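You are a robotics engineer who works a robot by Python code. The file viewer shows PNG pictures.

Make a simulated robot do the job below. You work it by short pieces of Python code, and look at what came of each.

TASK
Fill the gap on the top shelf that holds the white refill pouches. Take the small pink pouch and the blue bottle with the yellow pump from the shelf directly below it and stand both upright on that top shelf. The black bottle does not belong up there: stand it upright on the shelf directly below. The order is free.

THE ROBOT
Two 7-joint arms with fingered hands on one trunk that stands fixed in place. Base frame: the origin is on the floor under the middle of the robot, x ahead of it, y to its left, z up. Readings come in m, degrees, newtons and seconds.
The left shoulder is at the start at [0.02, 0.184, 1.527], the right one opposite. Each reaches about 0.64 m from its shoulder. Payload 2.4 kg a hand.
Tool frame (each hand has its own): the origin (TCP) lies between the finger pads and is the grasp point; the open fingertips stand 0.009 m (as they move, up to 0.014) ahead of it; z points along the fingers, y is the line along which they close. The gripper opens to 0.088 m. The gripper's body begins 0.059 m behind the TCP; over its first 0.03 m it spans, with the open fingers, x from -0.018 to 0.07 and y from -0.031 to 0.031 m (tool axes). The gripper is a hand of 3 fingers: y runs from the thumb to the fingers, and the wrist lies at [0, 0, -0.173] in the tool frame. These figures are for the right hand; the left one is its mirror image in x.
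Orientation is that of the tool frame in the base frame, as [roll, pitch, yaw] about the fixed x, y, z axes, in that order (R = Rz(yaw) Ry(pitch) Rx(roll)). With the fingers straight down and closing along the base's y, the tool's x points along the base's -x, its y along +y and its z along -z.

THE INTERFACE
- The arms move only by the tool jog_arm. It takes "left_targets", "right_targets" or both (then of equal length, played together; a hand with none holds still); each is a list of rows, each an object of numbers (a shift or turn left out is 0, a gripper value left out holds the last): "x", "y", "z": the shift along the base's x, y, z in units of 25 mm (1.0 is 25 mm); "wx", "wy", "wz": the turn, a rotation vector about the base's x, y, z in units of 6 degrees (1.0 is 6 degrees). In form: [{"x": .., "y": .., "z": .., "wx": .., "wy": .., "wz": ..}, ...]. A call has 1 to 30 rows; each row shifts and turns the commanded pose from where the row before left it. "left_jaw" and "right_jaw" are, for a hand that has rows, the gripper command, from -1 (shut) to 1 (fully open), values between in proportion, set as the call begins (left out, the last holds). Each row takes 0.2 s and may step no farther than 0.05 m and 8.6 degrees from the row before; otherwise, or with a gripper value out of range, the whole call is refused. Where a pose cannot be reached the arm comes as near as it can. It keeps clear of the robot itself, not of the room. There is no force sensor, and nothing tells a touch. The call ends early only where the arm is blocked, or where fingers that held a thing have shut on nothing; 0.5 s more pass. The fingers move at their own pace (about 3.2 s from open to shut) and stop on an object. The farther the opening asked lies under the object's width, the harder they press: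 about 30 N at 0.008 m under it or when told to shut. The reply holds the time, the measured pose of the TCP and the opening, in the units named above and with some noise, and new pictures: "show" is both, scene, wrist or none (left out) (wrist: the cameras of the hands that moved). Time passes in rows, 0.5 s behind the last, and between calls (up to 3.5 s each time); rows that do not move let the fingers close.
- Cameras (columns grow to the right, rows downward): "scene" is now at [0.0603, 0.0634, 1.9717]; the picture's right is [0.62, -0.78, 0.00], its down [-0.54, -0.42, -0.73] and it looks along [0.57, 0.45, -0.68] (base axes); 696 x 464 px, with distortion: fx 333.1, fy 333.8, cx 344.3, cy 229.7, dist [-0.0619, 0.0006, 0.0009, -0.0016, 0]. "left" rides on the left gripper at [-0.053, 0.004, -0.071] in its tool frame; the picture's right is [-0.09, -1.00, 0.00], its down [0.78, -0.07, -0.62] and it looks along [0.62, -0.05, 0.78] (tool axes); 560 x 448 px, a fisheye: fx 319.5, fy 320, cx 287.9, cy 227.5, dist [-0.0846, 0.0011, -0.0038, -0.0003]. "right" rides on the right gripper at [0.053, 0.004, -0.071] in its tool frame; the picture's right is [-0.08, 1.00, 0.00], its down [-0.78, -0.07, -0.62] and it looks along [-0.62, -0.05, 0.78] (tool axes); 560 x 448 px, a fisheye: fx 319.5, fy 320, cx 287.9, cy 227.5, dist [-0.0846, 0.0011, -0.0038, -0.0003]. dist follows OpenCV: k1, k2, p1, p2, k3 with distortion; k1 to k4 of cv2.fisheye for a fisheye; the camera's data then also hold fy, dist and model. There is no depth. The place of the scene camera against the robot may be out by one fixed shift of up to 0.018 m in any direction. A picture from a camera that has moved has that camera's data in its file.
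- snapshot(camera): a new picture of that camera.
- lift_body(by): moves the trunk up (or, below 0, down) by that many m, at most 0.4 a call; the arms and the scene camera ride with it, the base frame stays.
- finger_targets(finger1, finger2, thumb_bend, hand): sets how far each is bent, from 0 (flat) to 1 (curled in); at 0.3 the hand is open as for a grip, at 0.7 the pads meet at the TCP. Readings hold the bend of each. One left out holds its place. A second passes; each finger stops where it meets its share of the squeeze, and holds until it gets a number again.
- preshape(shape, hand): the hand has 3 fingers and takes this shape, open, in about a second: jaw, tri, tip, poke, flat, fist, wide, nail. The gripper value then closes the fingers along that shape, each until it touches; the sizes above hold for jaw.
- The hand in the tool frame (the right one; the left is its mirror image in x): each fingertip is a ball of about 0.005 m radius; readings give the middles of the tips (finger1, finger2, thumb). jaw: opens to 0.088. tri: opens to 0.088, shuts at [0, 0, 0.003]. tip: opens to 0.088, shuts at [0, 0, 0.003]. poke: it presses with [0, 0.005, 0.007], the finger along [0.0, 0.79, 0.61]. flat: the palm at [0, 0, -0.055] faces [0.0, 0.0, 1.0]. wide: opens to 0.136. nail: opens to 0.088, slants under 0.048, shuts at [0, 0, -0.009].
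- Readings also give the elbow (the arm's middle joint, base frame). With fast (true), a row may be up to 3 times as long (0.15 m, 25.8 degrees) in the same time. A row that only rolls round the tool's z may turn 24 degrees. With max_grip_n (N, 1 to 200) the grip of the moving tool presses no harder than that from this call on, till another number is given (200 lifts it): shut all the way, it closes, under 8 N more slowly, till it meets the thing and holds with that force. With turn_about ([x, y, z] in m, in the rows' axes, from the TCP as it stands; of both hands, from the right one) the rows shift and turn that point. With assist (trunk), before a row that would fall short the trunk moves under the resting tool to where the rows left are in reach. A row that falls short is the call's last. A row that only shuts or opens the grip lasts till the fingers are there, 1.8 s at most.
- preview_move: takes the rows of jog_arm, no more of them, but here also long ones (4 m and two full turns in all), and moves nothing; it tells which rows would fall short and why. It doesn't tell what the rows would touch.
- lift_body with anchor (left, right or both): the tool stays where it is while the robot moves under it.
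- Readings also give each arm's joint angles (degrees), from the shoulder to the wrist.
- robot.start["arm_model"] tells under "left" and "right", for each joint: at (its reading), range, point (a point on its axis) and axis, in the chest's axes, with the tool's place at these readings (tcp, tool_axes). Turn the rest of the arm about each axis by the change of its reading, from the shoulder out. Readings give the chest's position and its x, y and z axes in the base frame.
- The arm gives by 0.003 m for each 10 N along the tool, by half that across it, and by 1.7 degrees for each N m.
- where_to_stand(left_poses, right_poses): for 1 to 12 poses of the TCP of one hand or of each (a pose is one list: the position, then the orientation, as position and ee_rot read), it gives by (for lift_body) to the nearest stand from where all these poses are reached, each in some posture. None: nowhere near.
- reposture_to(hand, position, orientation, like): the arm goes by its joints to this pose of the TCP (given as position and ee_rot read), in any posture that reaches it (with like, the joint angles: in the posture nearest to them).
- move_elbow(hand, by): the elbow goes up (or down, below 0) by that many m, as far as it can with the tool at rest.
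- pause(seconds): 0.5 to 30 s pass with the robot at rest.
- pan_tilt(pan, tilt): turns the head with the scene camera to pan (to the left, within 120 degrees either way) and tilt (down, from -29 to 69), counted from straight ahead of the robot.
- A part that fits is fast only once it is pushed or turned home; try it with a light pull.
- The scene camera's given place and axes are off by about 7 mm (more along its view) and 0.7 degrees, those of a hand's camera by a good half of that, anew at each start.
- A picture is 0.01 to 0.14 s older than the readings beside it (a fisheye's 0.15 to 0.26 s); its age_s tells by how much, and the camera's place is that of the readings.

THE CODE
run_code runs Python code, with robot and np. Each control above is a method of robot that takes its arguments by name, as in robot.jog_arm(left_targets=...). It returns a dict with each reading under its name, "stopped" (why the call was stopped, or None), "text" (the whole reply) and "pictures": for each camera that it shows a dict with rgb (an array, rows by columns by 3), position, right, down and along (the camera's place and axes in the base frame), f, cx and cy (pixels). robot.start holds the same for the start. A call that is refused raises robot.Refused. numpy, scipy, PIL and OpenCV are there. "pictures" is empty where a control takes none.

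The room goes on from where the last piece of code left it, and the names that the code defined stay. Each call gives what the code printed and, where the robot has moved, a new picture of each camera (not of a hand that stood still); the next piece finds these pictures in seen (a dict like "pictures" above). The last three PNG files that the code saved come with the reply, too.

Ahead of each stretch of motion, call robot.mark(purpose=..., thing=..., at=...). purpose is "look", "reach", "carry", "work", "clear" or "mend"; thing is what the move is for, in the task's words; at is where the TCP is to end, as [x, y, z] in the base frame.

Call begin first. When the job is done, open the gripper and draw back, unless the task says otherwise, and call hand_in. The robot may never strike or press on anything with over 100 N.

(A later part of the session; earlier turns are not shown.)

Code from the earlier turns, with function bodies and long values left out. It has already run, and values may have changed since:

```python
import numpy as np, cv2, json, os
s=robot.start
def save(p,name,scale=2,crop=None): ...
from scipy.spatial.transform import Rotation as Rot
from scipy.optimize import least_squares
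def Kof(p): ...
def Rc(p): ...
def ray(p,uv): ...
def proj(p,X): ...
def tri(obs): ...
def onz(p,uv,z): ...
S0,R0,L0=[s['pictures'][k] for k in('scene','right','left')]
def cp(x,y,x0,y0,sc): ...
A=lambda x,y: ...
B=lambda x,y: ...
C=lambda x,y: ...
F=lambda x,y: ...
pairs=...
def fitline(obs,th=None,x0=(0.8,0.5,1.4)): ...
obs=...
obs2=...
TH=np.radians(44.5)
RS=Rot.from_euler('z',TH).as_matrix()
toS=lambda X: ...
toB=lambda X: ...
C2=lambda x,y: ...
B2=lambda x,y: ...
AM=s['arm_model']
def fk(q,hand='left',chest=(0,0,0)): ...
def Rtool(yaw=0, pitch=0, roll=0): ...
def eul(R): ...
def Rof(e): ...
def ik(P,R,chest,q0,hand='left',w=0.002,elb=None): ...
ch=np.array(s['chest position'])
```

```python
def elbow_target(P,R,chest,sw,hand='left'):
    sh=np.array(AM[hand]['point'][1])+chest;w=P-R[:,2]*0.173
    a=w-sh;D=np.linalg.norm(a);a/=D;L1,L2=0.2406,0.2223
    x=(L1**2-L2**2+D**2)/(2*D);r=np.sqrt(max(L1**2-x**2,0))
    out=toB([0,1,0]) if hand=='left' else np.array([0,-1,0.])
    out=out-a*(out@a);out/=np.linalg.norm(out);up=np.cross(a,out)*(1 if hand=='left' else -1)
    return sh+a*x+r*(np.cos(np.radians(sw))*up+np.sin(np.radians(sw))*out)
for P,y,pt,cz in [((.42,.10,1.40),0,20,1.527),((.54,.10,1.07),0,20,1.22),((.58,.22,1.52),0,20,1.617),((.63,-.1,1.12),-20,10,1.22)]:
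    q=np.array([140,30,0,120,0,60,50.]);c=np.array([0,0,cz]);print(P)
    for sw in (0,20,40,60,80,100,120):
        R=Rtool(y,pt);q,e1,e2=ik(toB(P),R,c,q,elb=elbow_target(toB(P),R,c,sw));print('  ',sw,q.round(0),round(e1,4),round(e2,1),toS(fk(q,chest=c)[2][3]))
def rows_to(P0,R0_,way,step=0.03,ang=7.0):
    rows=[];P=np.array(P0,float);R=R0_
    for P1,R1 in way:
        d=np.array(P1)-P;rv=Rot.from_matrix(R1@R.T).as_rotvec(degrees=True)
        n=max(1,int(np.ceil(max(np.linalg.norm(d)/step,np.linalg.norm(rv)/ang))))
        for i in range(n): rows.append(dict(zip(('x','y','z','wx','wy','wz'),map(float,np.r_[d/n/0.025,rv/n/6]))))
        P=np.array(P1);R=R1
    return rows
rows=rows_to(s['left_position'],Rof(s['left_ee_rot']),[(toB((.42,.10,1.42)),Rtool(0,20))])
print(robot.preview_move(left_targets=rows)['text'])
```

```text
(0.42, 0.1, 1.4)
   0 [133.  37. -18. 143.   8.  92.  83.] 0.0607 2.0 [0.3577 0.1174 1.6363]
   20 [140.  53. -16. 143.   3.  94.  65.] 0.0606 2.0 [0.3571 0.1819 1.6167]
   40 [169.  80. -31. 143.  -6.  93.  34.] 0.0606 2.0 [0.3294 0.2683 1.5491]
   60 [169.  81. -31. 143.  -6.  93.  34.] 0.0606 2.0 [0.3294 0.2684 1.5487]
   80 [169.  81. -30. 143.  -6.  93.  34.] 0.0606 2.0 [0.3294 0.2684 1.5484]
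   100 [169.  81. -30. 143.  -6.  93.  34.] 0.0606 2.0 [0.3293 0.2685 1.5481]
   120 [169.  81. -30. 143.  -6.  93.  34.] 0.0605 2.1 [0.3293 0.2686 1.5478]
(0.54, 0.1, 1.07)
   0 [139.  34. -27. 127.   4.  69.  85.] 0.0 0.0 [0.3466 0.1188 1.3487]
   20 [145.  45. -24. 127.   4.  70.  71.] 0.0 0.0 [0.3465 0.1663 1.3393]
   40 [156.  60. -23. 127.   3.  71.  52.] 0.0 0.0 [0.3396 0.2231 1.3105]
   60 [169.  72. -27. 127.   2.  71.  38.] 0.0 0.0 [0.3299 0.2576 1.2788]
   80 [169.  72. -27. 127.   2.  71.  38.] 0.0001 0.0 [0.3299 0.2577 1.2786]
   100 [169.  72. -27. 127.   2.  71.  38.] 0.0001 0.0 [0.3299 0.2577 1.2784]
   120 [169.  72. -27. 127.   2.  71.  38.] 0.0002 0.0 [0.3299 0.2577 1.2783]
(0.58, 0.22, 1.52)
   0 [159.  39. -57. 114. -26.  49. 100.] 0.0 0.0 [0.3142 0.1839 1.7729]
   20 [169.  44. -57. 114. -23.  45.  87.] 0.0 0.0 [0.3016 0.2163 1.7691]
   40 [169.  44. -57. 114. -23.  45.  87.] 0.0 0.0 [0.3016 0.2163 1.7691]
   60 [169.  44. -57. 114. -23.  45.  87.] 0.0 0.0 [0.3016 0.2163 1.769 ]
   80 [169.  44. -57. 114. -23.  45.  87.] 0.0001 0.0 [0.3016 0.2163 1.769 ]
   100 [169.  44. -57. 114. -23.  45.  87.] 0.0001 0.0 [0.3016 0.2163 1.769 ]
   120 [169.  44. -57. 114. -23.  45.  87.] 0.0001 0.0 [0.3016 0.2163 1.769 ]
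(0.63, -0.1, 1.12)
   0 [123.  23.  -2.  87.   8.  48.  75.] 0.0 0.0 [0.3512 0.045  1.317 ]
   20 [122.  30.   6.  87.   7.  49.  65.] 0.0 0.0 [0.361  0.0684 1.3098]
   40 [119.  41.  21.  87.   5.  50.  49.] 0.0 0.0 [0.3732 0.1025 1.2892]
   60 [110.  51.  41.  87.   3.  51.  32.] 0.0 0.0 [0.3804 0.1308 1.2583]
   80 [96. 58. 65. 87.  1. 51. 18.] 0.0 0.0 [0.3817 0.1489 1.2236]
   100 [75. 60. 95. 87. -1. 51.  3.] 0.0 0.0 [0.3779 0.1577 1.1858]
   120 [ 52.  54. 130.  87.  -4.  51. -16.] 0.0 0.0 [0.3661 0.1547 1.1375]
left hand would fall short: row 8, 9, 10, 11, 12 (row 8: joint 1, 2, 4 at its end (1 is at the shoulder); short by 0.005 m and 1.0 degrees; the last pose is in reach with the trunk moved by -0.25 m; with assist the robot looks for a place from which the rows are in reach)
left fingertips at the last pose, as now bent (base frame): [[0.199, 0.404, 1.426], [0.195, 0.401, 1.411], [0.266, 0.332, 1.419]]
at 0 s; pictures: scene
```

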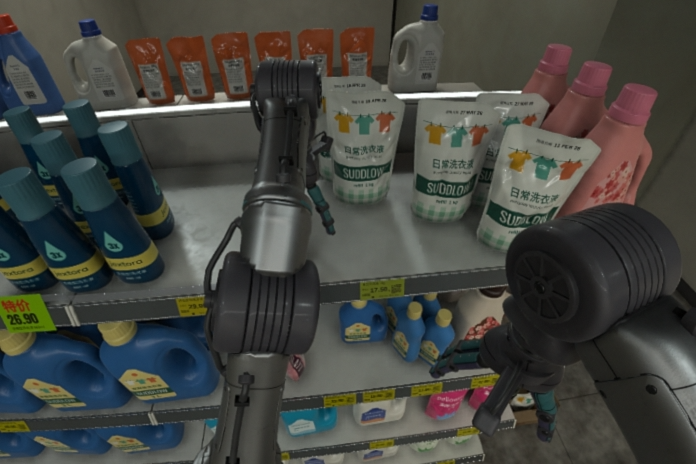

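```python
def sim(q,P,R,way,chest,verbose=True,step=0.03,ang=7):
    q=np.array(q,float);P=np.array(P,float);out=[]
    for r in rows_to(P,R,way,step,ang):
        P=P+np.array([r['x'],r['y'],r['z']])*.025;R=Rot.from_rotvec(np.array([r['wx'],r['wy'],r['wz']])*6,degrees=True).as_matrix()@R
        q,e1,e2=ik(P,R,chest,q);pts=fk(q,chest=chest)[2]
        if verbose:print(toS(P).round(3),q.round(0),round(e1,4),round(e2,1),'elb',toS(pts[3]).round(2),'d',round(np.linalg.norm(pts[5]-pts[1]),3))
    return q
way=[(toB((.43,-.01,1.58)),Rtool(0,55)),(toB((.44,-.015,1.48)),Rtool(0,40)),(toB((.44,0.0,1.38)),Rtool(0,40)),(toB((.44,.09,1.29)),Rtool(0,40))]
q=sim(s['left_joint angles'],s['left_position'],Rof(s['left_ee_rot']),way,ch)
rows=rows_to(s['left_position'],Rof(s['left_ee_rot']),way)
pv=robot.preview_move(left_targets=rows);print(pv['text'],pv.keys())
print('place')
c=np.array([0,0,1.617])
q2=sim(q,toB((.43,.22,1.38)),Rtool(0,40),[(toB((.43,.23,1.56)),Rtool(0,40)),(toB((.6,.22,1.54)),Rtool(0,40))],c)
```

```text
[0.448 0.023 1.658] [ 156.   -1.  -50.   55.   21. -104.   54.] 0.0 0.0 elb [0.24 0.05 1.74] d 0.432
[0.446 0.019 1.648] [158.  -6. -51.  66.  23. -96.  57.] 0.0 0.0 elb [0.21 0.04 1.74] d 0.415
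[0.444 0.014 1.639] [160. -11. -52.  75.  26. -89.  60.] 0.0 0.0 elb [0.2  0.03 1.75] d 0.397
[0.441 0.01  1.629] [161. -15. -53.  83.  29. -82.  62.] 0.0 0.0 elb [0.18 0.02 1.75] d 0.38
[0.439 0.006 1.619] [162. -20. -53.  90.  32. -75.  65.] 0.0 0.0 elb [0.16 0.01 1.74] d 0.363
[0.437 0.002 1.609] [165. -22. -48.  97.  30. -67.  72.] 0.0 0.0 elb [0.15 0.01 1.74] d 0.345
[ 0.435 -0.002  1.6  ] [169. -22. -42. 102.  26. -58.  81.] 0.003 0.3 elb [0.14 0.02 1.75] d 0.332
[ 0.432 -0.006  1.59 ] [169. -22. -39. 104.  24. -52.  88.] 0.0125 1.2 elb [0.14 0.02 1.75] d 0.324
[ 0.43 -0.01  1.58] [169. -22. -35. 107.  20. -45.  98.] 0.0207 1.8 elb [0.14 0.02 1.75] d 0.316
[ 0.432 -0.011  1.555] [169. -22. -31. 115.  19. -32. 100.] 0.0218 1.5 elb [0.14 0.02 1.75] d 0.291
[ 0.435 -0.013  1.53 ] [169. -22. -26. 123.  17. -18. 105.] 0.0174 0.8 elb [0.14 0.01 1.74] d 0.264
[ 0.437 -0.014  1.505] [169. -22. -21. 131.  -3.  -6. 128.] 0.0067 0.2 elb [0.13 0.01 1.74] d 0.238
[ 0.44  -0.015  1.48 ] [166. -22. -18. 136.  43.   7.  86.] 0.0001 0.0 elb [0.14 0.   1.74] d 0.22
[ 0.44  -0.011  1.455] [162. -16. -15. 139.  41.  17.  88.] 0.0 0.0 elb [0.17 0.01 1.74] d 0.212
[ 0.44  -0.008  1.43 ] [157. -11. -13. 140.  38.  26.  91.] 0.0 0.0 elb [0.2  0.01 1.73] d 0.206
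[ 0.44  -0.004  1.405] [151.  -7. -12. 141.  35.  34.  95.] 0.0 0.0 elb [0.23 0.   1.72] d 0.204
[ 0.44 -0.    1.38] [144.  -4. -11. 141.  32.  41.  98.] 0.0 0.0 elb [ 0.25 -0.    1.71] d 0.205
[0.44  0.018 1.362] [140.   1. -13. 142.  27.  48. 100.] 0.0 0.0 elb [0.28 0.   1.69] d 0.199
[0.44  0.036 1.344] [135.   6. -16. 143.  21.  55. 102.] 0.0 0.0 elb [0.3  0.01 1.68] d 0.196
[0.44  0.054 1.326] [129.  11. -18. 143.  16.  61. 104.] 0.0 0.0 elb [0.32 0.02 1.66] d 0.197
[0.44  0.072 1.308] [124.  15. -20. 142.  11.  66. 105.] 0.0 0.0 elb [0.34 0.03 1.63] d 0.201
[0.44 0.09 1.29] [118.  19. -22. 140.   7.  70. 107.] 0.0 0.0 elb [0.35 0.04 1.61] d 0.208
left hand would fall short: row 8, 9, 10, 11 (row 8: joint 1, 2 at its end (1 is at the shoulder); short by 0.009 m and 5.0 degrees; another posture of the arm reaches the last pose; with assist the robot looks for a place from which the rows are in reach)
left fingertips at the last pose, as now bent (base frame): [[0.221, 0.412, 1.294], [0.214, 0.405, 1.282], [0.287, 0.338, 1.288]] dict_keys(['stopped', 'text', 'left hand would fall short', 'left fingertips at the last pose, as now bent (base frame)', 'pictures'])
place
[0.43  0.221 1.406] [118.  34. -56. 139. -30.  81. 119.] 0.0 0.0 elb [0.37 0.11 1.69] d 0.211
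[0.43  0.223 1.431] [122.  29. -63. 142. -35.  80. 123.] 0.0 0.0 elb [0.36 0.09 1.71] d 0.201
[0.43  0.224 1.457] [129.  26. -70. 143. -41.  77. 125.] 0.0022 0.2 elb [0.35 0.09 1.74] d 0.196
[0.43  0.226 1.483] [139.  23. -77. 143. -48.  69. 126.] 0.0056 0.4 elb [0.33 0.1  1.77] d 0.196
[0.43  0.227 1.509] [149.  18. -81. 143. -54.  60. 127.] 0.0059 0.5 elb [0.29 0.11 1.8 ] d 0.196
[0.43  0.229 1.534] [156.  12. -84. 143. -61.  53. 131.] 0.0034 0.3 elb [0.26 0.1  1.83] d 0.196
[0.43 0.23 1.56] [159.   6. -87. 142. -69.  50. 139.] 0.0 0.0 elb [0.24 0.09 1.84] d 0.198
[0.458 0.228 1.557] [156.   8. -82. 137. -66.  47. 142.] 0.0 0.0 elb [0.26 0.09 1.83] d 0.219
[0.487 0.227 1.553] [153.  11. -78. 130. -64.  45. 145.] 0.0 0.0 elb [0.27 0.09 1.82] d 0.242
[0.515 0.225 1.55 ] [151.  14. -74. 123. -64.  42. 149.] 0.0 0.0 elb [0.28 0.09 1.81] d 0.266
[0.543 0.223 1.547] [149.  17. -71. 115. -65.  38. 153.] 0.0 0.0 elb [0.3 0.1 1.8] d 0.291
[0.572 0.222 1.543] [146.  20. -68. 107. -67.  35. 159.] 0.0 0.0 elb [0.31 0.1  1.79] d 0.316
[0.6  0.22 1.54] [143.  24. -65.  98. -71.  32. 166.] 0.0 0.0 elb [0.32 0.11 1.78] d 0.342
at 0 s; pictures: scene
```

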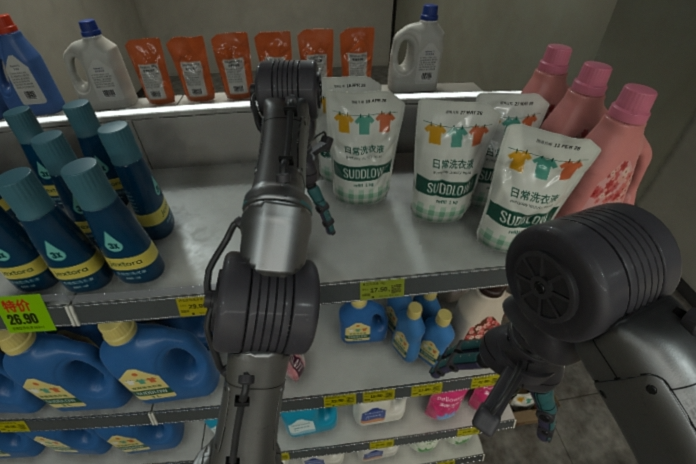

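```python
way=[(toB((.42,.03,1.55)),Rtool(-30,82)),(toB((.42,.045,1.43)),Rtool(-14,66)),(toB((.44,.08,1.32)),Rtool(0,50))]
q=sim(s['left_joint angles'],s['left_position'],Rof(s['left_ee_rot']),way,ch)
rows=rows_to(s['left_position'],Rof(s['left_ee_rot']),way,step=0.025)
pv=robot.preview_move(left_targets=rows);print(pv['text'])
```

```text
[0.444 0.027 1.644] [ 156.   -2.  -50.   60.   20. -103.   51.] 0.0 0.0 elb [0.23 0.05 1.74] d 0.424
[0.438 0.028 1.621] [159.  -6. -50.  73.  22. -94.  51.] 0.0 0.0 elb [0.21 0.04 1.74] d 0.4
[0.432 0.029 1.597] [160. -10. -50.  84.  24. -86.  51.] 0.0 0.0 elb [0.2  0.03 1.75] d 0.376
[0.426 0.029 1.574] [161. -13. -50.  94.  26. -78.  51.] 0.0 0.0 elb [0.19 0.03 1.75] d 0.353
[0.42 0.03 1.55] [162. -15. -49. 102.  29. -71.  51.] 0.0 0.0 elb [0.18 0.02 1.75] d 0.329
[0.42  0.033 1.526] [162. -16. -49. 110.  33. -62.  50.] 0.0 0.0 elb [0.17 0.02 1.75] d 0.306
[0.42  0.036 1.502] [162. -17. -47. 118.  37. -53.  49.] 0.0 0.0 elb [0.17 0.02 1.74] d 0.283
[0.42  0.039 1.478] [162. -16. -45. 124.  43. -43.  46.] 0.0 0.0 elb [0.18 0.02 1.75] d 0.262
[0.42  0.042 1.454] [162. -13. -41. 130.  49. -31.  43.] 0.0 0.0 elb [0.18 0.03 1.75] d 0.242
[0.42  0.045 1.43 ] [164.  -5. -35. 135.  55. -16.  39.] 0.0 0.0 elb [0.2  0.05 1.75] d 0.223
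[0.425 0.054 1.403] [167.  12. -28. 139.  50.   8.  42.] 0.0 0.0 elb [0.24 0.11 1.75] d 0.209
[0.43  0.062 1.375] [165.  26. -25. 142.  40.  27.  49.] 0.0 0.0 elb [0.28 0.14 1.72] d 0.2
[0.435 0.071 1.348] [159.  37. -23. 143.  31.  42.  55.] 0.0 0.0 elb [0.31 0.16 1.69] d 0.198
[0.44 0.08 1.32] [150.  45. -19. 141.  24.  55.  60.] 0.0 0.0 elb [0.34 0.17 1.66] d 0.203
every row is in reach
left fingertips at the last pose, as now bent (base frame): [[0.229, 0.405, 1.323], [0.22, 0.397, 1.313], [0.294, 0.331, 1.318]]
at 0 s; pictures: scene
```

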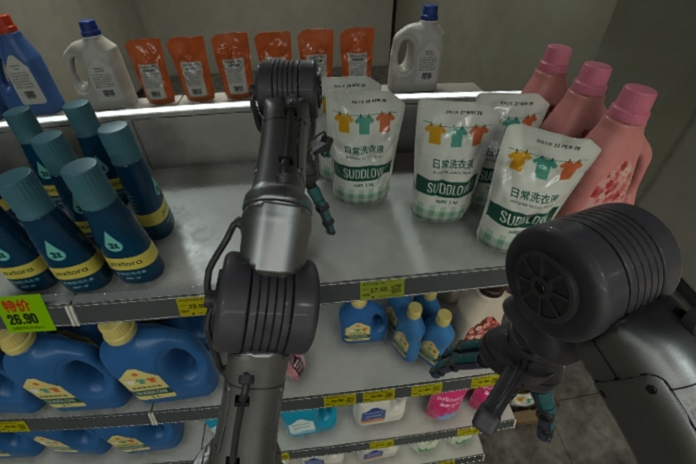

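```python
def st(r):
    global cur
    cur=r
    print('t',r['clock'],'stopped',r['stopped'],'| TCP shelf',toS(r['left_position']),'w',r['left_width'],'q',r['left_joint angles'],'elb',toS(r['left_elbow']).round(3),'chest',r['chest position'][2],'bend',r['left_bend'])
    Rs=RS.T@Rof(r['left_ee_rot'])@np.array([[0,0,1],[0,1,0],[-1,0,0]],float).T
    print('   yaw,pitch,roll',Rot.from_matrix(Rs).as_euler('ZYX',degrees=True).round(1))
robot.mark(purpose='reach',thing='small pink pouch',at=list(map(float,way[-1][0])))
r=robot.jog_arm(left_targets=rows);st(r)
Pc,Rcmd=way[-1]
def snap(c): return robot.snapshot(camera=c)['pictures'][c]
S1=snap('scene');L1=snap('left')
save(S1,'a.png',2);save(L1,'b.png',2)
```

```text
t 3.5 stopped None | TCP shelf [0.4405 0.079  1.3194] w 0.0877 q [153.5, 52.8, -18.6, 141.4, 26.4, 58.5, 51.6] elb [0.341 0.2   1.638] chest 1.5271 bend [0.3, 0.3, 0.3]
   yaw,pitch,roll [-0.2 49.7 -0.2]
at 4 s; pictures: scene, left, a.png, b.png
```

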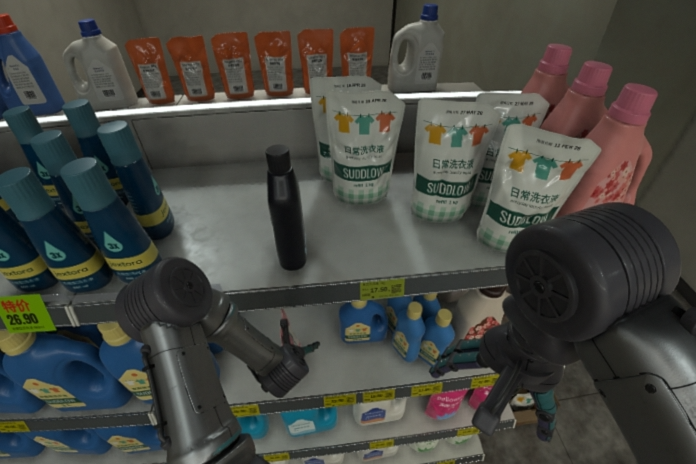

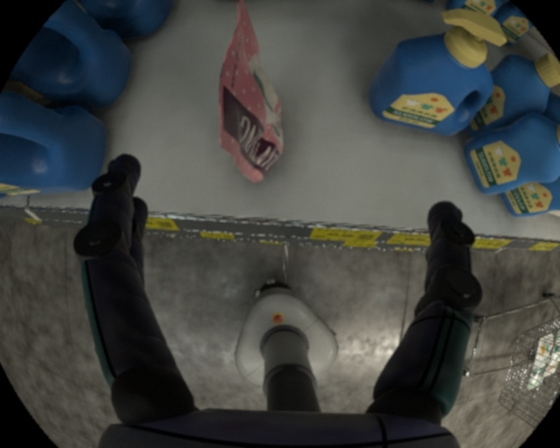

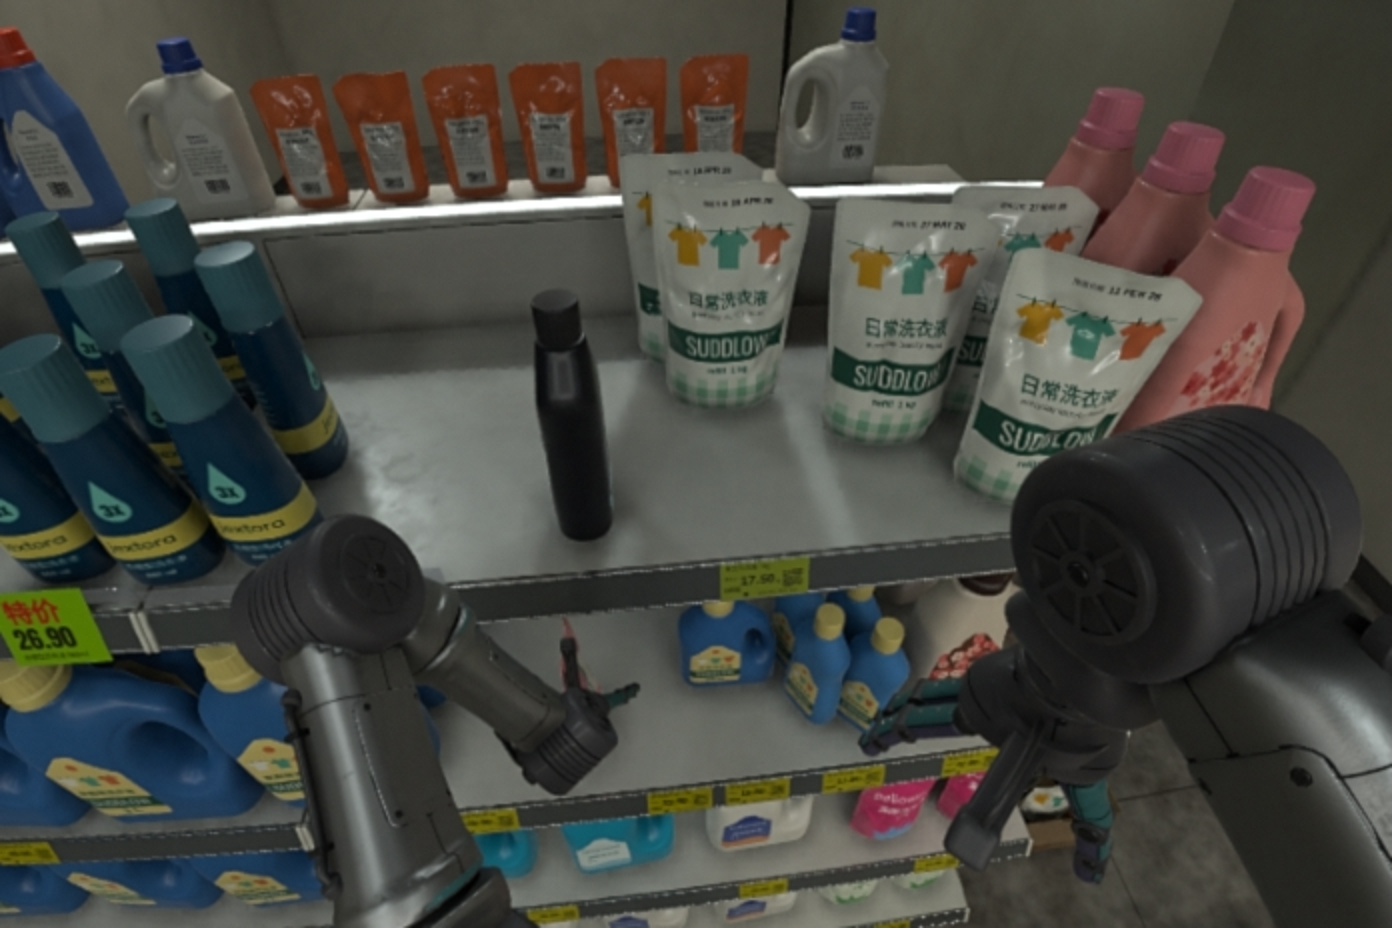

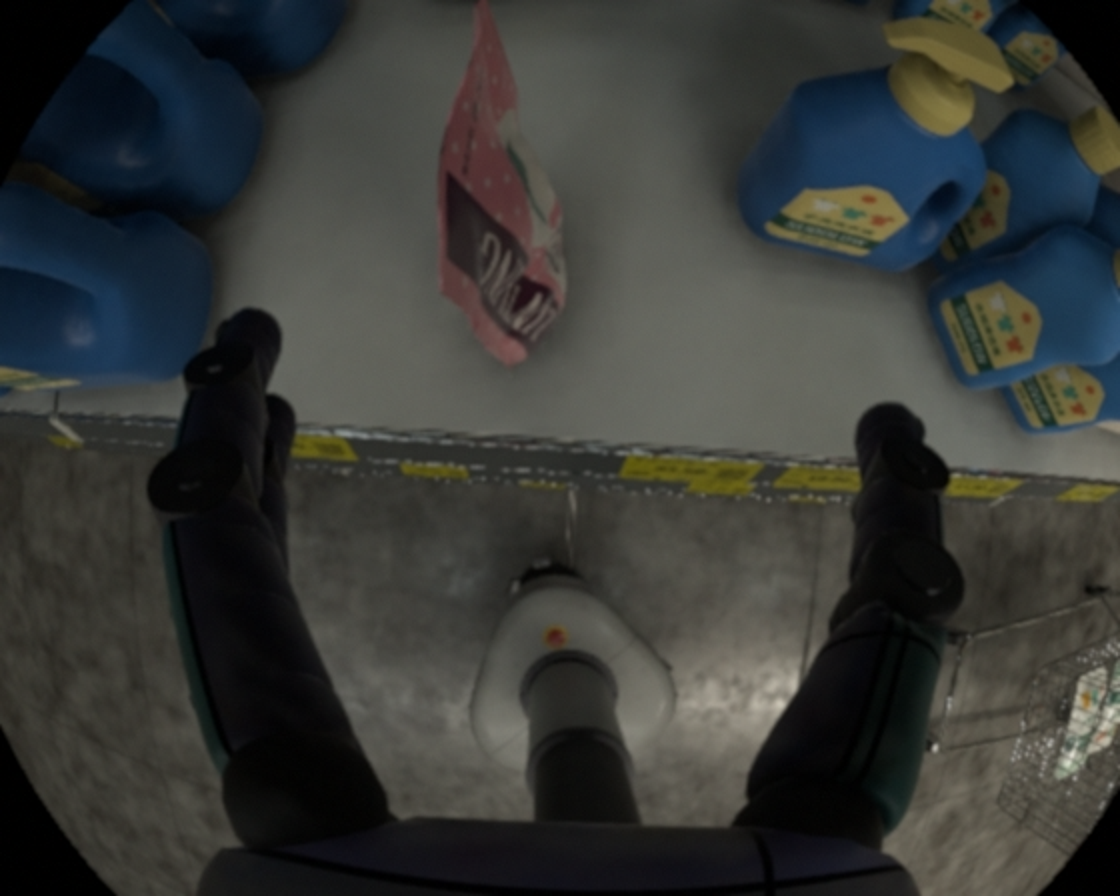

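```python
def avg(c,n=4):
    ps=[snap(c) for i in range(n)];p=dict(ps[-1])
    p['rgb']=np.mean([q['rgb'].astype(float) for q in ps],0).round().astype(np.uint8)
    for k in('position','right','down','along'):p[k]=np.mean([q[k] for q in ps],0)
    return p
save(L1,'a.png',5,(180,0,340,200))
save(R0,'b.png',10,(425,50,530,140))
save(L1,'c.png',5,(350,0,560,200))
```

```text
at 4 s; pictures: a.png, b.png, c.png
```

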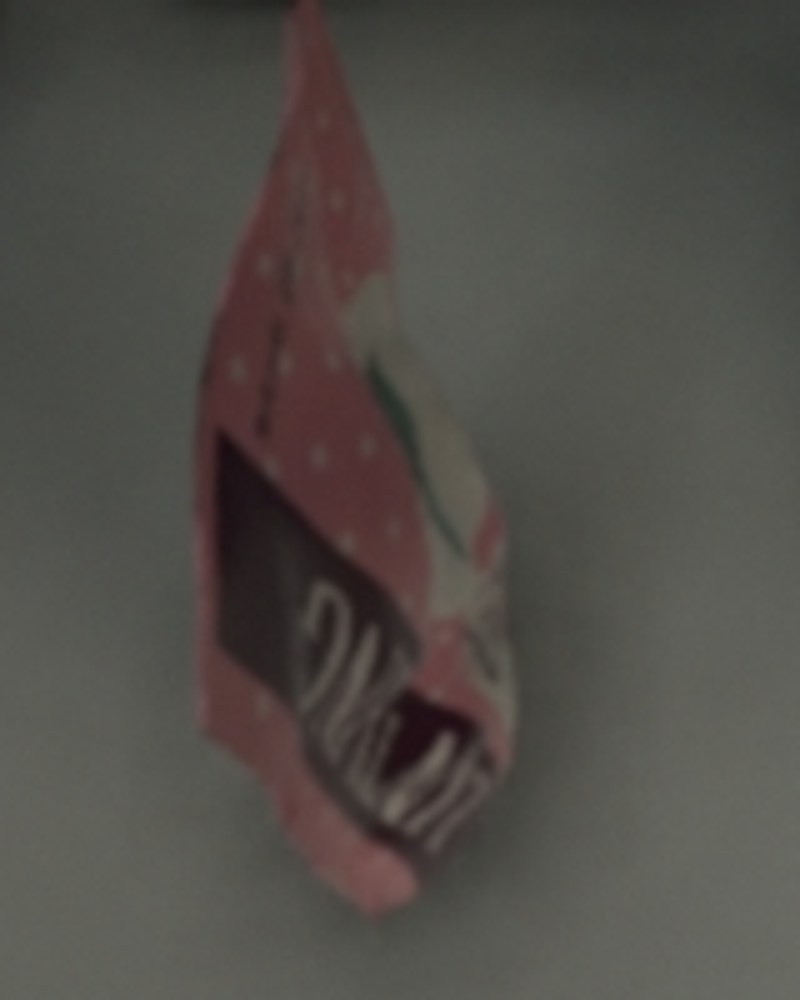

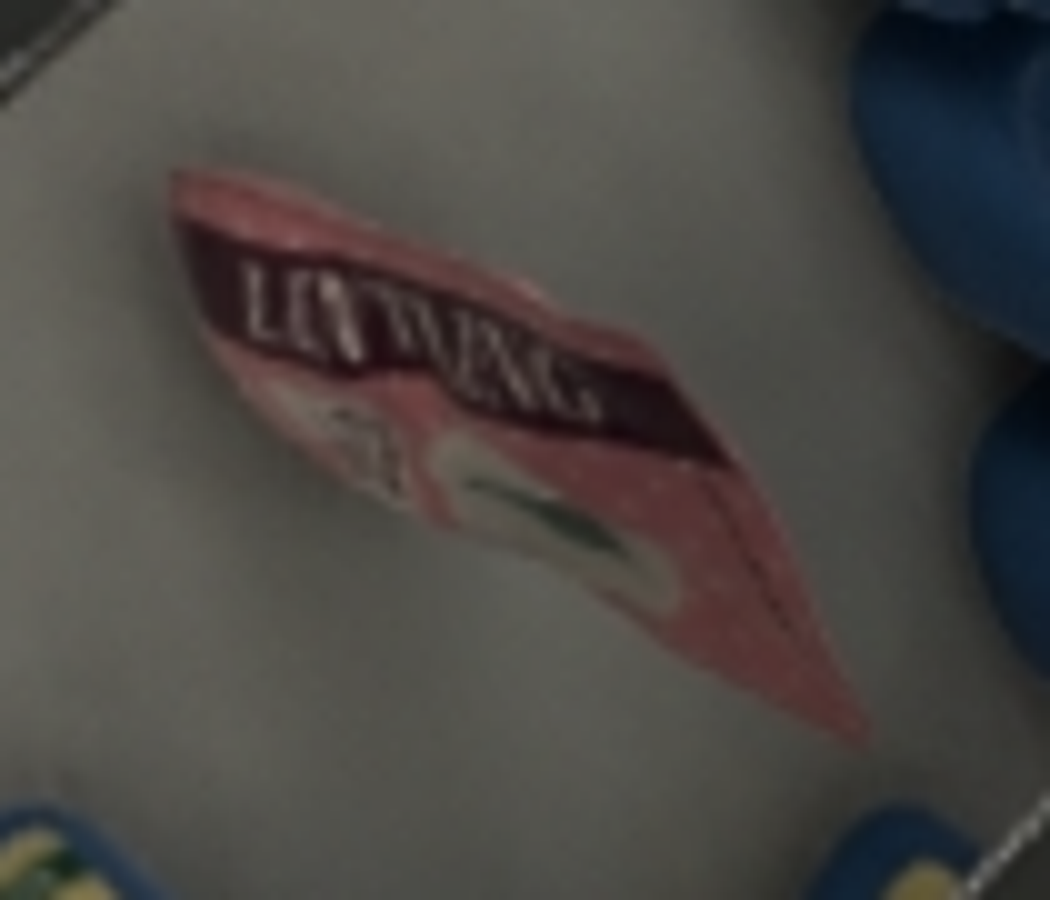

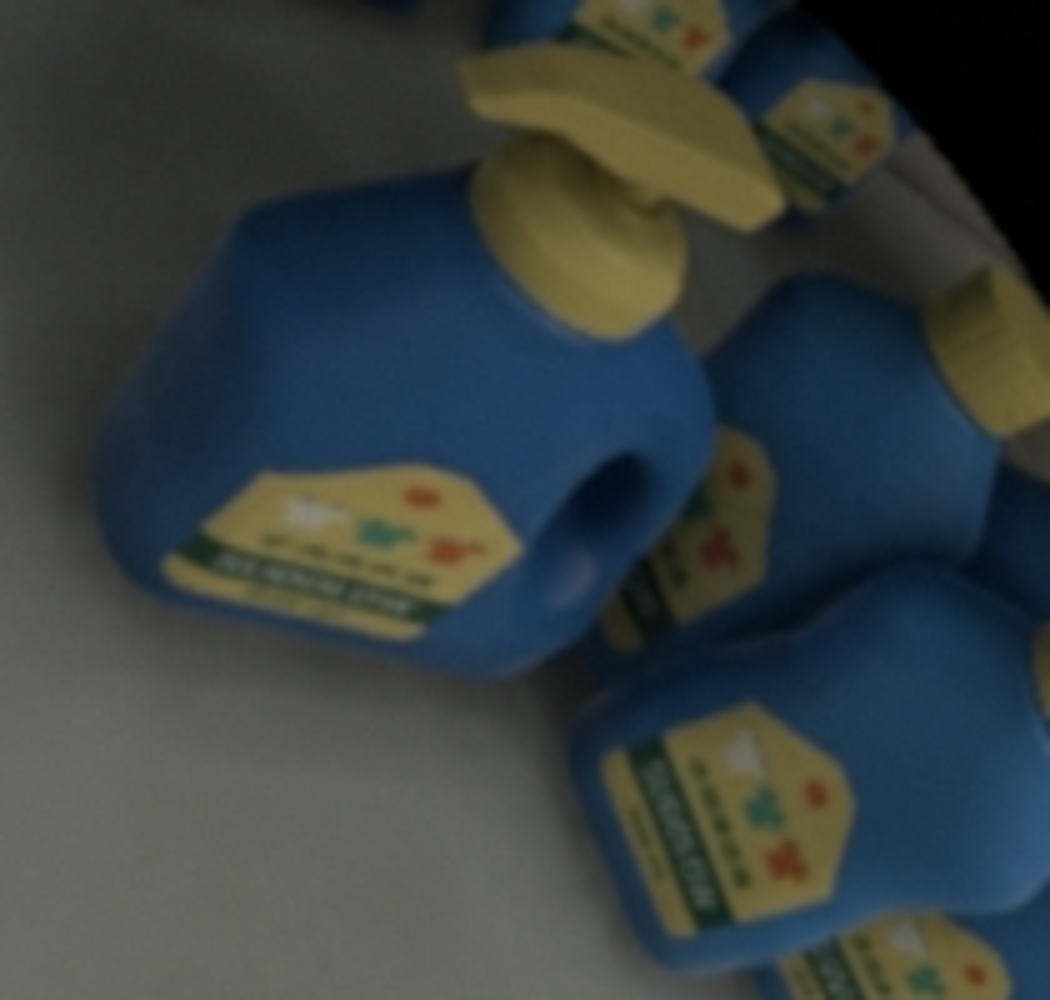

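```python
a1=lambda x,y:cp(x,y,180,0,5);b1=lambda x,y:cp(x,y,425,50,10);c1=lambda x,y:cp(x,y,350,0,5)
def T(name,obs):
    X,e=tri(obs);print(name,toS(X),np.round(e,4));return toS(X)
T('near bottom',[(L1,a1(378,915)),(R0,b1(172,175))])
T('near top',[(L1,a1(200,730)),(R0,b1(645,332))])
T('far top',[(L1,a1(308,-5)),(R0,b1(868,748))])
T('band top far',[(L1,a1(218,428)),(R0,b1(735,468))])
T('band top near',[(L1,a1(218,642)),(R0,b1(665,372))])
T('leaf top',[(L1,a1(370,355)),(R0,b1(630,557))])
T('A tl',[(L1,F(628,456)),(R0,B(600,282)),(L0,C(930,172))])
T('A tr',[(L1,F(764,463)),(R0,B(505,368)),(L0,C(1055,88))])
T('pump label bl',[(L1,c1(165,575)),(R0,B(678,532))])
T('pump label br',[(L1,c1(415,638)),(R0,B(597,595))])
T('pump green shirt',[(L1,c1(385,535)),(R0,B(672,600)),(S0,A(311,402))])
T('pump red shirt',[(L1,c1(452,550)),(R0,B(650,622)),(S0,A(339,400))])
T('pump collar front',[(L1,c1(545,310)),(S0,A(316,315))])
print('edge',[toS(onz(L1,F(*q),0.992)) for q in [(20,415),(350,433),(620,452),(1000,476)]])
save(S1,'a.png',6,(240,135,340,285))
save(S1,'b.png',8,(325,290,465,375))
```

```text
near bottom [0.5083 0.1103 0.9615] [0.0023 0.0023]
near top [0.4934 0.1229 1.199 ] [0.0014 0.0014]
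far top [0.5904 0.1129 1.2373] [0.0091 0.0091]
band top far [0.548  0.1314 1.1811] [0.0038 0.0038]
band top near [0.5077 0.1234 1.1936] [0.0022 0.0022]
leaf top [0.5984 0.1159 1.1128] [0.0071 0.0071]
A tl [0.4462 0.0244 0.9819] [0.0046 0.0023 0.0037]
A tr [ 0.4453 -0.0676  0.9902] [0.0071 0.0055 0.003 ]
pump label bl [ 0.6011 -0.0538  1.0232] [0.0087 0.0087]
pump label br [ 0.5895 -0.1255  1.0362] [0.0105 0.0105]
pump green shirt [ 0.5909 -0.0886  1.0917] [0.0102 0.0082 0.0026]
pump red shirt [ 0.5917 -0.109   1.0911] [0.0104 0.0075 0.0036]
pump collar front [ 0.6129 -0.0914  1.1806] [0.0076 0.0076]
edge [array([0.4516, 0.5969, 0.992 ]), array([0.4534, 0.2134, 0.992 ]), array([0.4526, 0.0313, 0.992 ]), array([ 0.4551, -0.3027,  0.992 ])]
at 4 s; pictures: a.png, b.png
```

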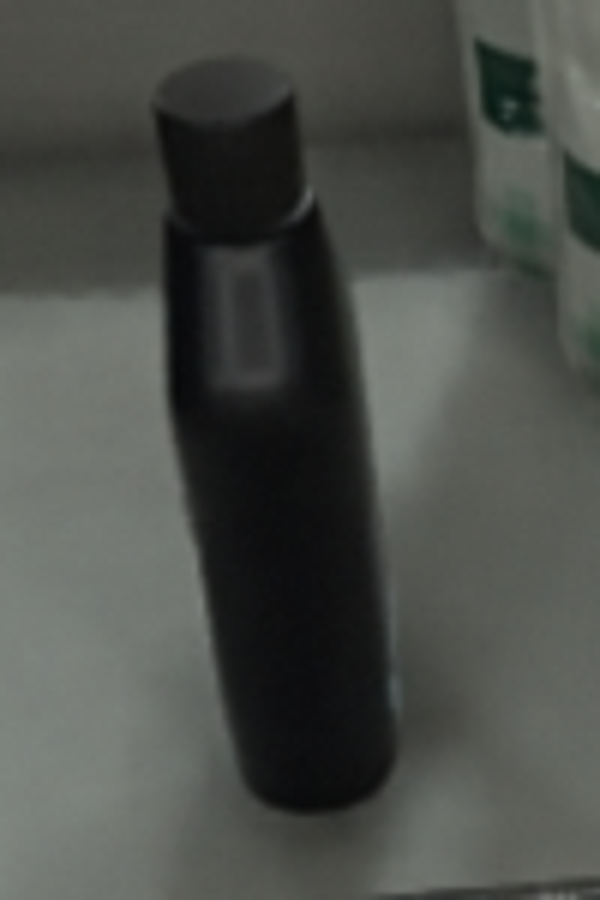

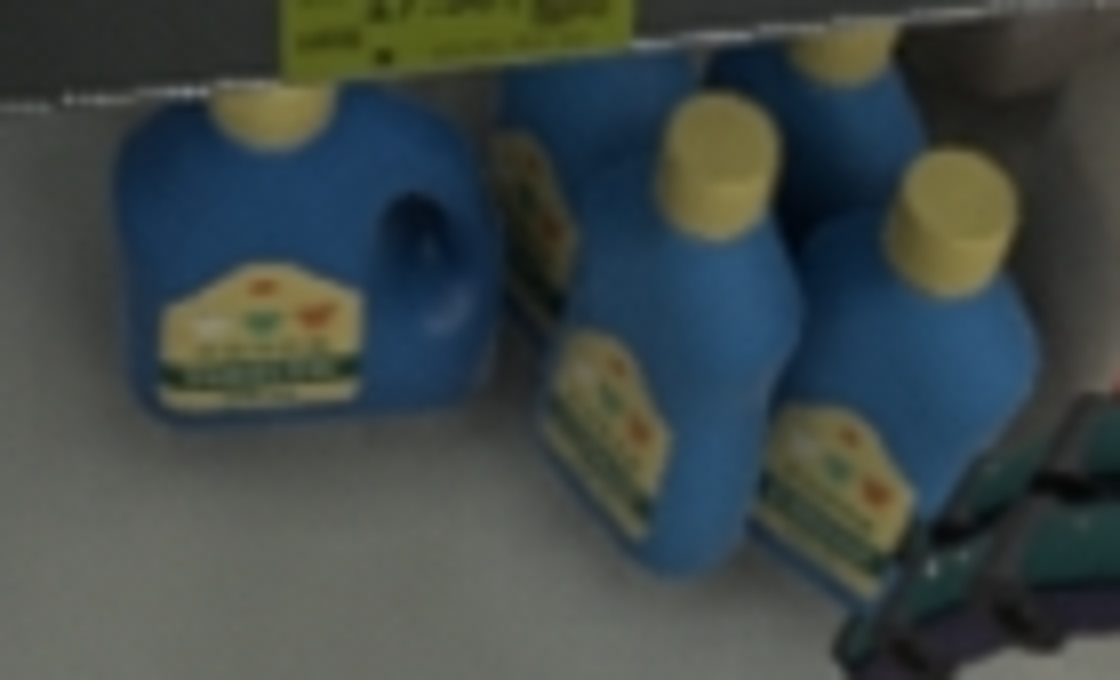

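```python
def W(v,l,z,y=0,p=0,r=0,dz=0): return (toB((v,l,z+dz)),Rtool(y,p,r))
def prev(way,label=''):
    rows=rows_to(Pc,Rcmd,way,step=1,ang=200)
    t=robot.preview_move(left_targets=rows)['text'].split('\n')[0];print(label,t)
cz=1.527
for c1_ in (1.33,1.39):
  for pt in (5,12):
    for (l,y) in ((.29,0),(.33,20),(.2,-25),(.25,-15)):
        d1=cz-c1_;d2=cz-1.615
        prev([W(.465,.12,1.11,0,pt,dz=d1),W(.545,.12,1.11,0,pt,dz=d1),W(.545,.12,1.14,0,pt,dz=d1),W(.46,.16,1.15,0,pt,dz=d1),W(.405,l,1.2,y,pt,dz=d1),W(.405,l,1.59,y,pt,dz=d2),W(.58,.22,1.59,min(y,0),pt,dz=d2),W(.58,.22,1.56,min(y,0),pt,dz=d2),W(.49,.22,1.56,min(y,0),pt,dz=d2),W(.505,.07,1.56,0,pt,dz=d2)],(c1_,pt,l,y))
Rl=Rof(cur['left_ee_rot']);print(proj(L1,np.array(cur['left_position'])+np.array(cur['left_fingertips'])@Rl.T))
```

```text
(1.33, 5, 0.29, 0) left hand would fall short: row 10 (row 10: joint 4 at its end (1 is at the shoulder); short by 0.111 m and 0.0 degrees; another posture of the arm reaches the last pose; with assist the robot looks for a place from which the rows are in reach)
(1.33, 5, 0.33, 20) left hand would fall short: row 6, 10 (row 6: joint 4 at its end (1 is at the shoulder); short by 0.054 m and 0.0 degrees; another posture of the arm reaches the last pose; with assist the robot looks for a place from which the rows are in reach)
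(1.33, 5, 0.2, -25) left hand would fall short: row 6, 10 (row 6: joint 4 at its end (1 is at the shoulder); short by 0.032 m and 0.0 degrees; another posture of the arm reaches the last pose; with assist the robot looks for a place from which the rows are in reach)
(1.33, 5, 0.25, -15) left hand would fall short: row 10 (row 10: joint 4 at its end (1 is at the shoulder); short by 0.074 m and 8.0 degrees; another posture of the arm reaches the last pose; with assist the robot looks for a place from which the rows are in reach)
(1.33, 12, 0.29, 0) left hand would fall short: row 10 (row 10: joint 4 at its end (1 is at the shoulder); short by 0.105 m and 0.0 degrees; another posture of the arm reaches the last pose; with assist the robot looks for a place from which the rows are in reach)
(1.33, 12, 0.33, 20) left hand would fall short: row 6, 10 (row 6: joint 4 at its end (1 is at the shoulder); short by 0.07 m and 0.0 degrees; another posture of the arm reaches the last pose; with assist the robot looks for a place from which the rows are in reach)
(1.33, 12, 0.2, -25) left hand would fall short: row 6, 10 (row 6: joint 4 at its end (1 is at the shoulder); short by 0.056 m and 0.0 degrees; another posture of the arm reaches the last pose; with assist the robot looks for a place from which the rows are in reach)
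(1.33, 12, 0.25, -15) left hand would fall short: row 10 (row 10: joint 4 at its end (1 is at the shoulder); short by 0.072 m and 8.0 degrees; another posture of the arm reaches the last pose; with assist the robot looks for a place from which the rows are in reach)
(1.39, 5, 0.29, 0) left hand would fall short: row 10 (row 10: joint 4 at its end (1 is at the shoulder); short by 0.114 m and 0.0 degrees; another posture of the arm reaches the last pose; with assist the robot looks for a place from which the rows are in reach)
(1.39, 5, 0.33, 20) left hand would fall short: row 6, 10 (row 6: joint 4 at its end (1 is at the shoulder); short by 0.052 m and 0.0 degrees; another posture of the arm reaches the last pose; with assist the robot looks for a place from which the rows are in reach)
(1.39, 5, 0.2, -25) left hand would fall short: row 6, 10 (row 6: joint 4 at its end (1 is at the shoulder); short by 0.031 m and 0.0 degrees; another posture of the arm reaches the last pose; with assist the robot looks for a place from which the rows are in reach)
(1.39, 5, 0.25, -15) left hand would fall short: row 10 (row 10: joint 4 at its end (1 is at the shoulder); short by 0.066 m and 7.0 degrees; another posture of the arm reaches the last pose; with assist the robot looks for a place from which the rows are in reach)
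(1.39, 12, 0.29, 0) left hand would fall short: row 10 (row 10: joint 4 at its end (1 is at the shoulder); short by 0.111 m and 0.0 degrees; another posture of the arm reaches the last pose; with assist the robot looks for a place from which the rows are in reach)
(1.39, 12, 0.33, 20) left hand would fall short: row 6, 10 (row 6: joint 4 at its end (1 is at the shoulder); short by 0.062 m and 0.0 degrees; another posture of the arm reaches the last pose; with assist the robot looks for a place from which the rows are in reach)
(1.39, 12, 0.2, -25) left hand would fall short: row 6, 10 (row 6: joint 4 at its end (1 is at the shoulder); short by 0.052 m and 0.0 degrees; another posture of the arm reaches the last pose; with assist the robot looks for a place from which the rows are in reach)
(1.39, 12, 0.25, -15) left hand would fall short: row 10 (row 10: joint 4 at its end (1 is at the shoulder); short by 0.075 m and 8.0 degrees; another posture of the arm reaches the last pose; with assist the robot looks for a place from which the rows are in reach)
[[125.1679 176.1773]
 [134.3825 221.1758]
 [440.0507 221.3757]]
at 4 s; pictures: scene
```

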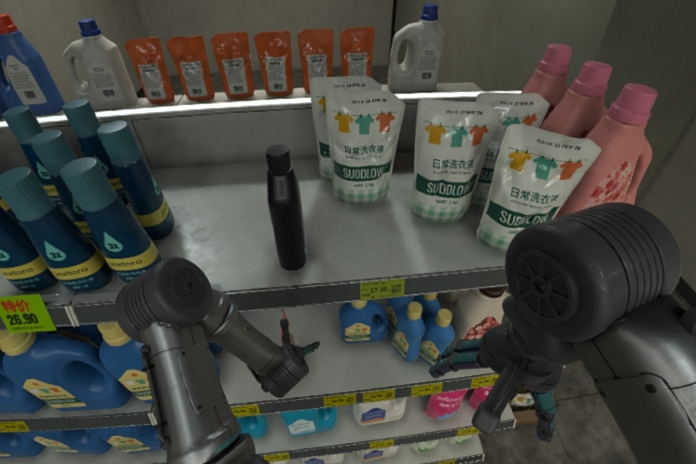

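```python
robot.mark(purpose='reach',thing='small pink pouch',at=list(map(float,Pc+[0,0,-.16])))
r=robot.lift_body(by=-0.16);st(r);Pc=Pc+[0,0,-.16]
S2=avg('scene');L2=avg('left');R2=avg('right')
save(S2,'a.png',2);save(L2,'b.png',2);save(R2,'c.png',2)
```

```text
t 6.0 stopped None | TCP shelf [0.4404 0.0787 1.1595] w 0.0877 q [153.4, 52.8, -18.4, 141.4, 26.5, 58.7, 51.7] elb [0.339 0.196 1.478] chest 1.367 bend [0.3, 0.3, 0.3]
   yaw,pitch,roll [-0.  49.8 -0.2]
at 6 s; pictures: scene, right, left, a.png, b.png, c.png
```

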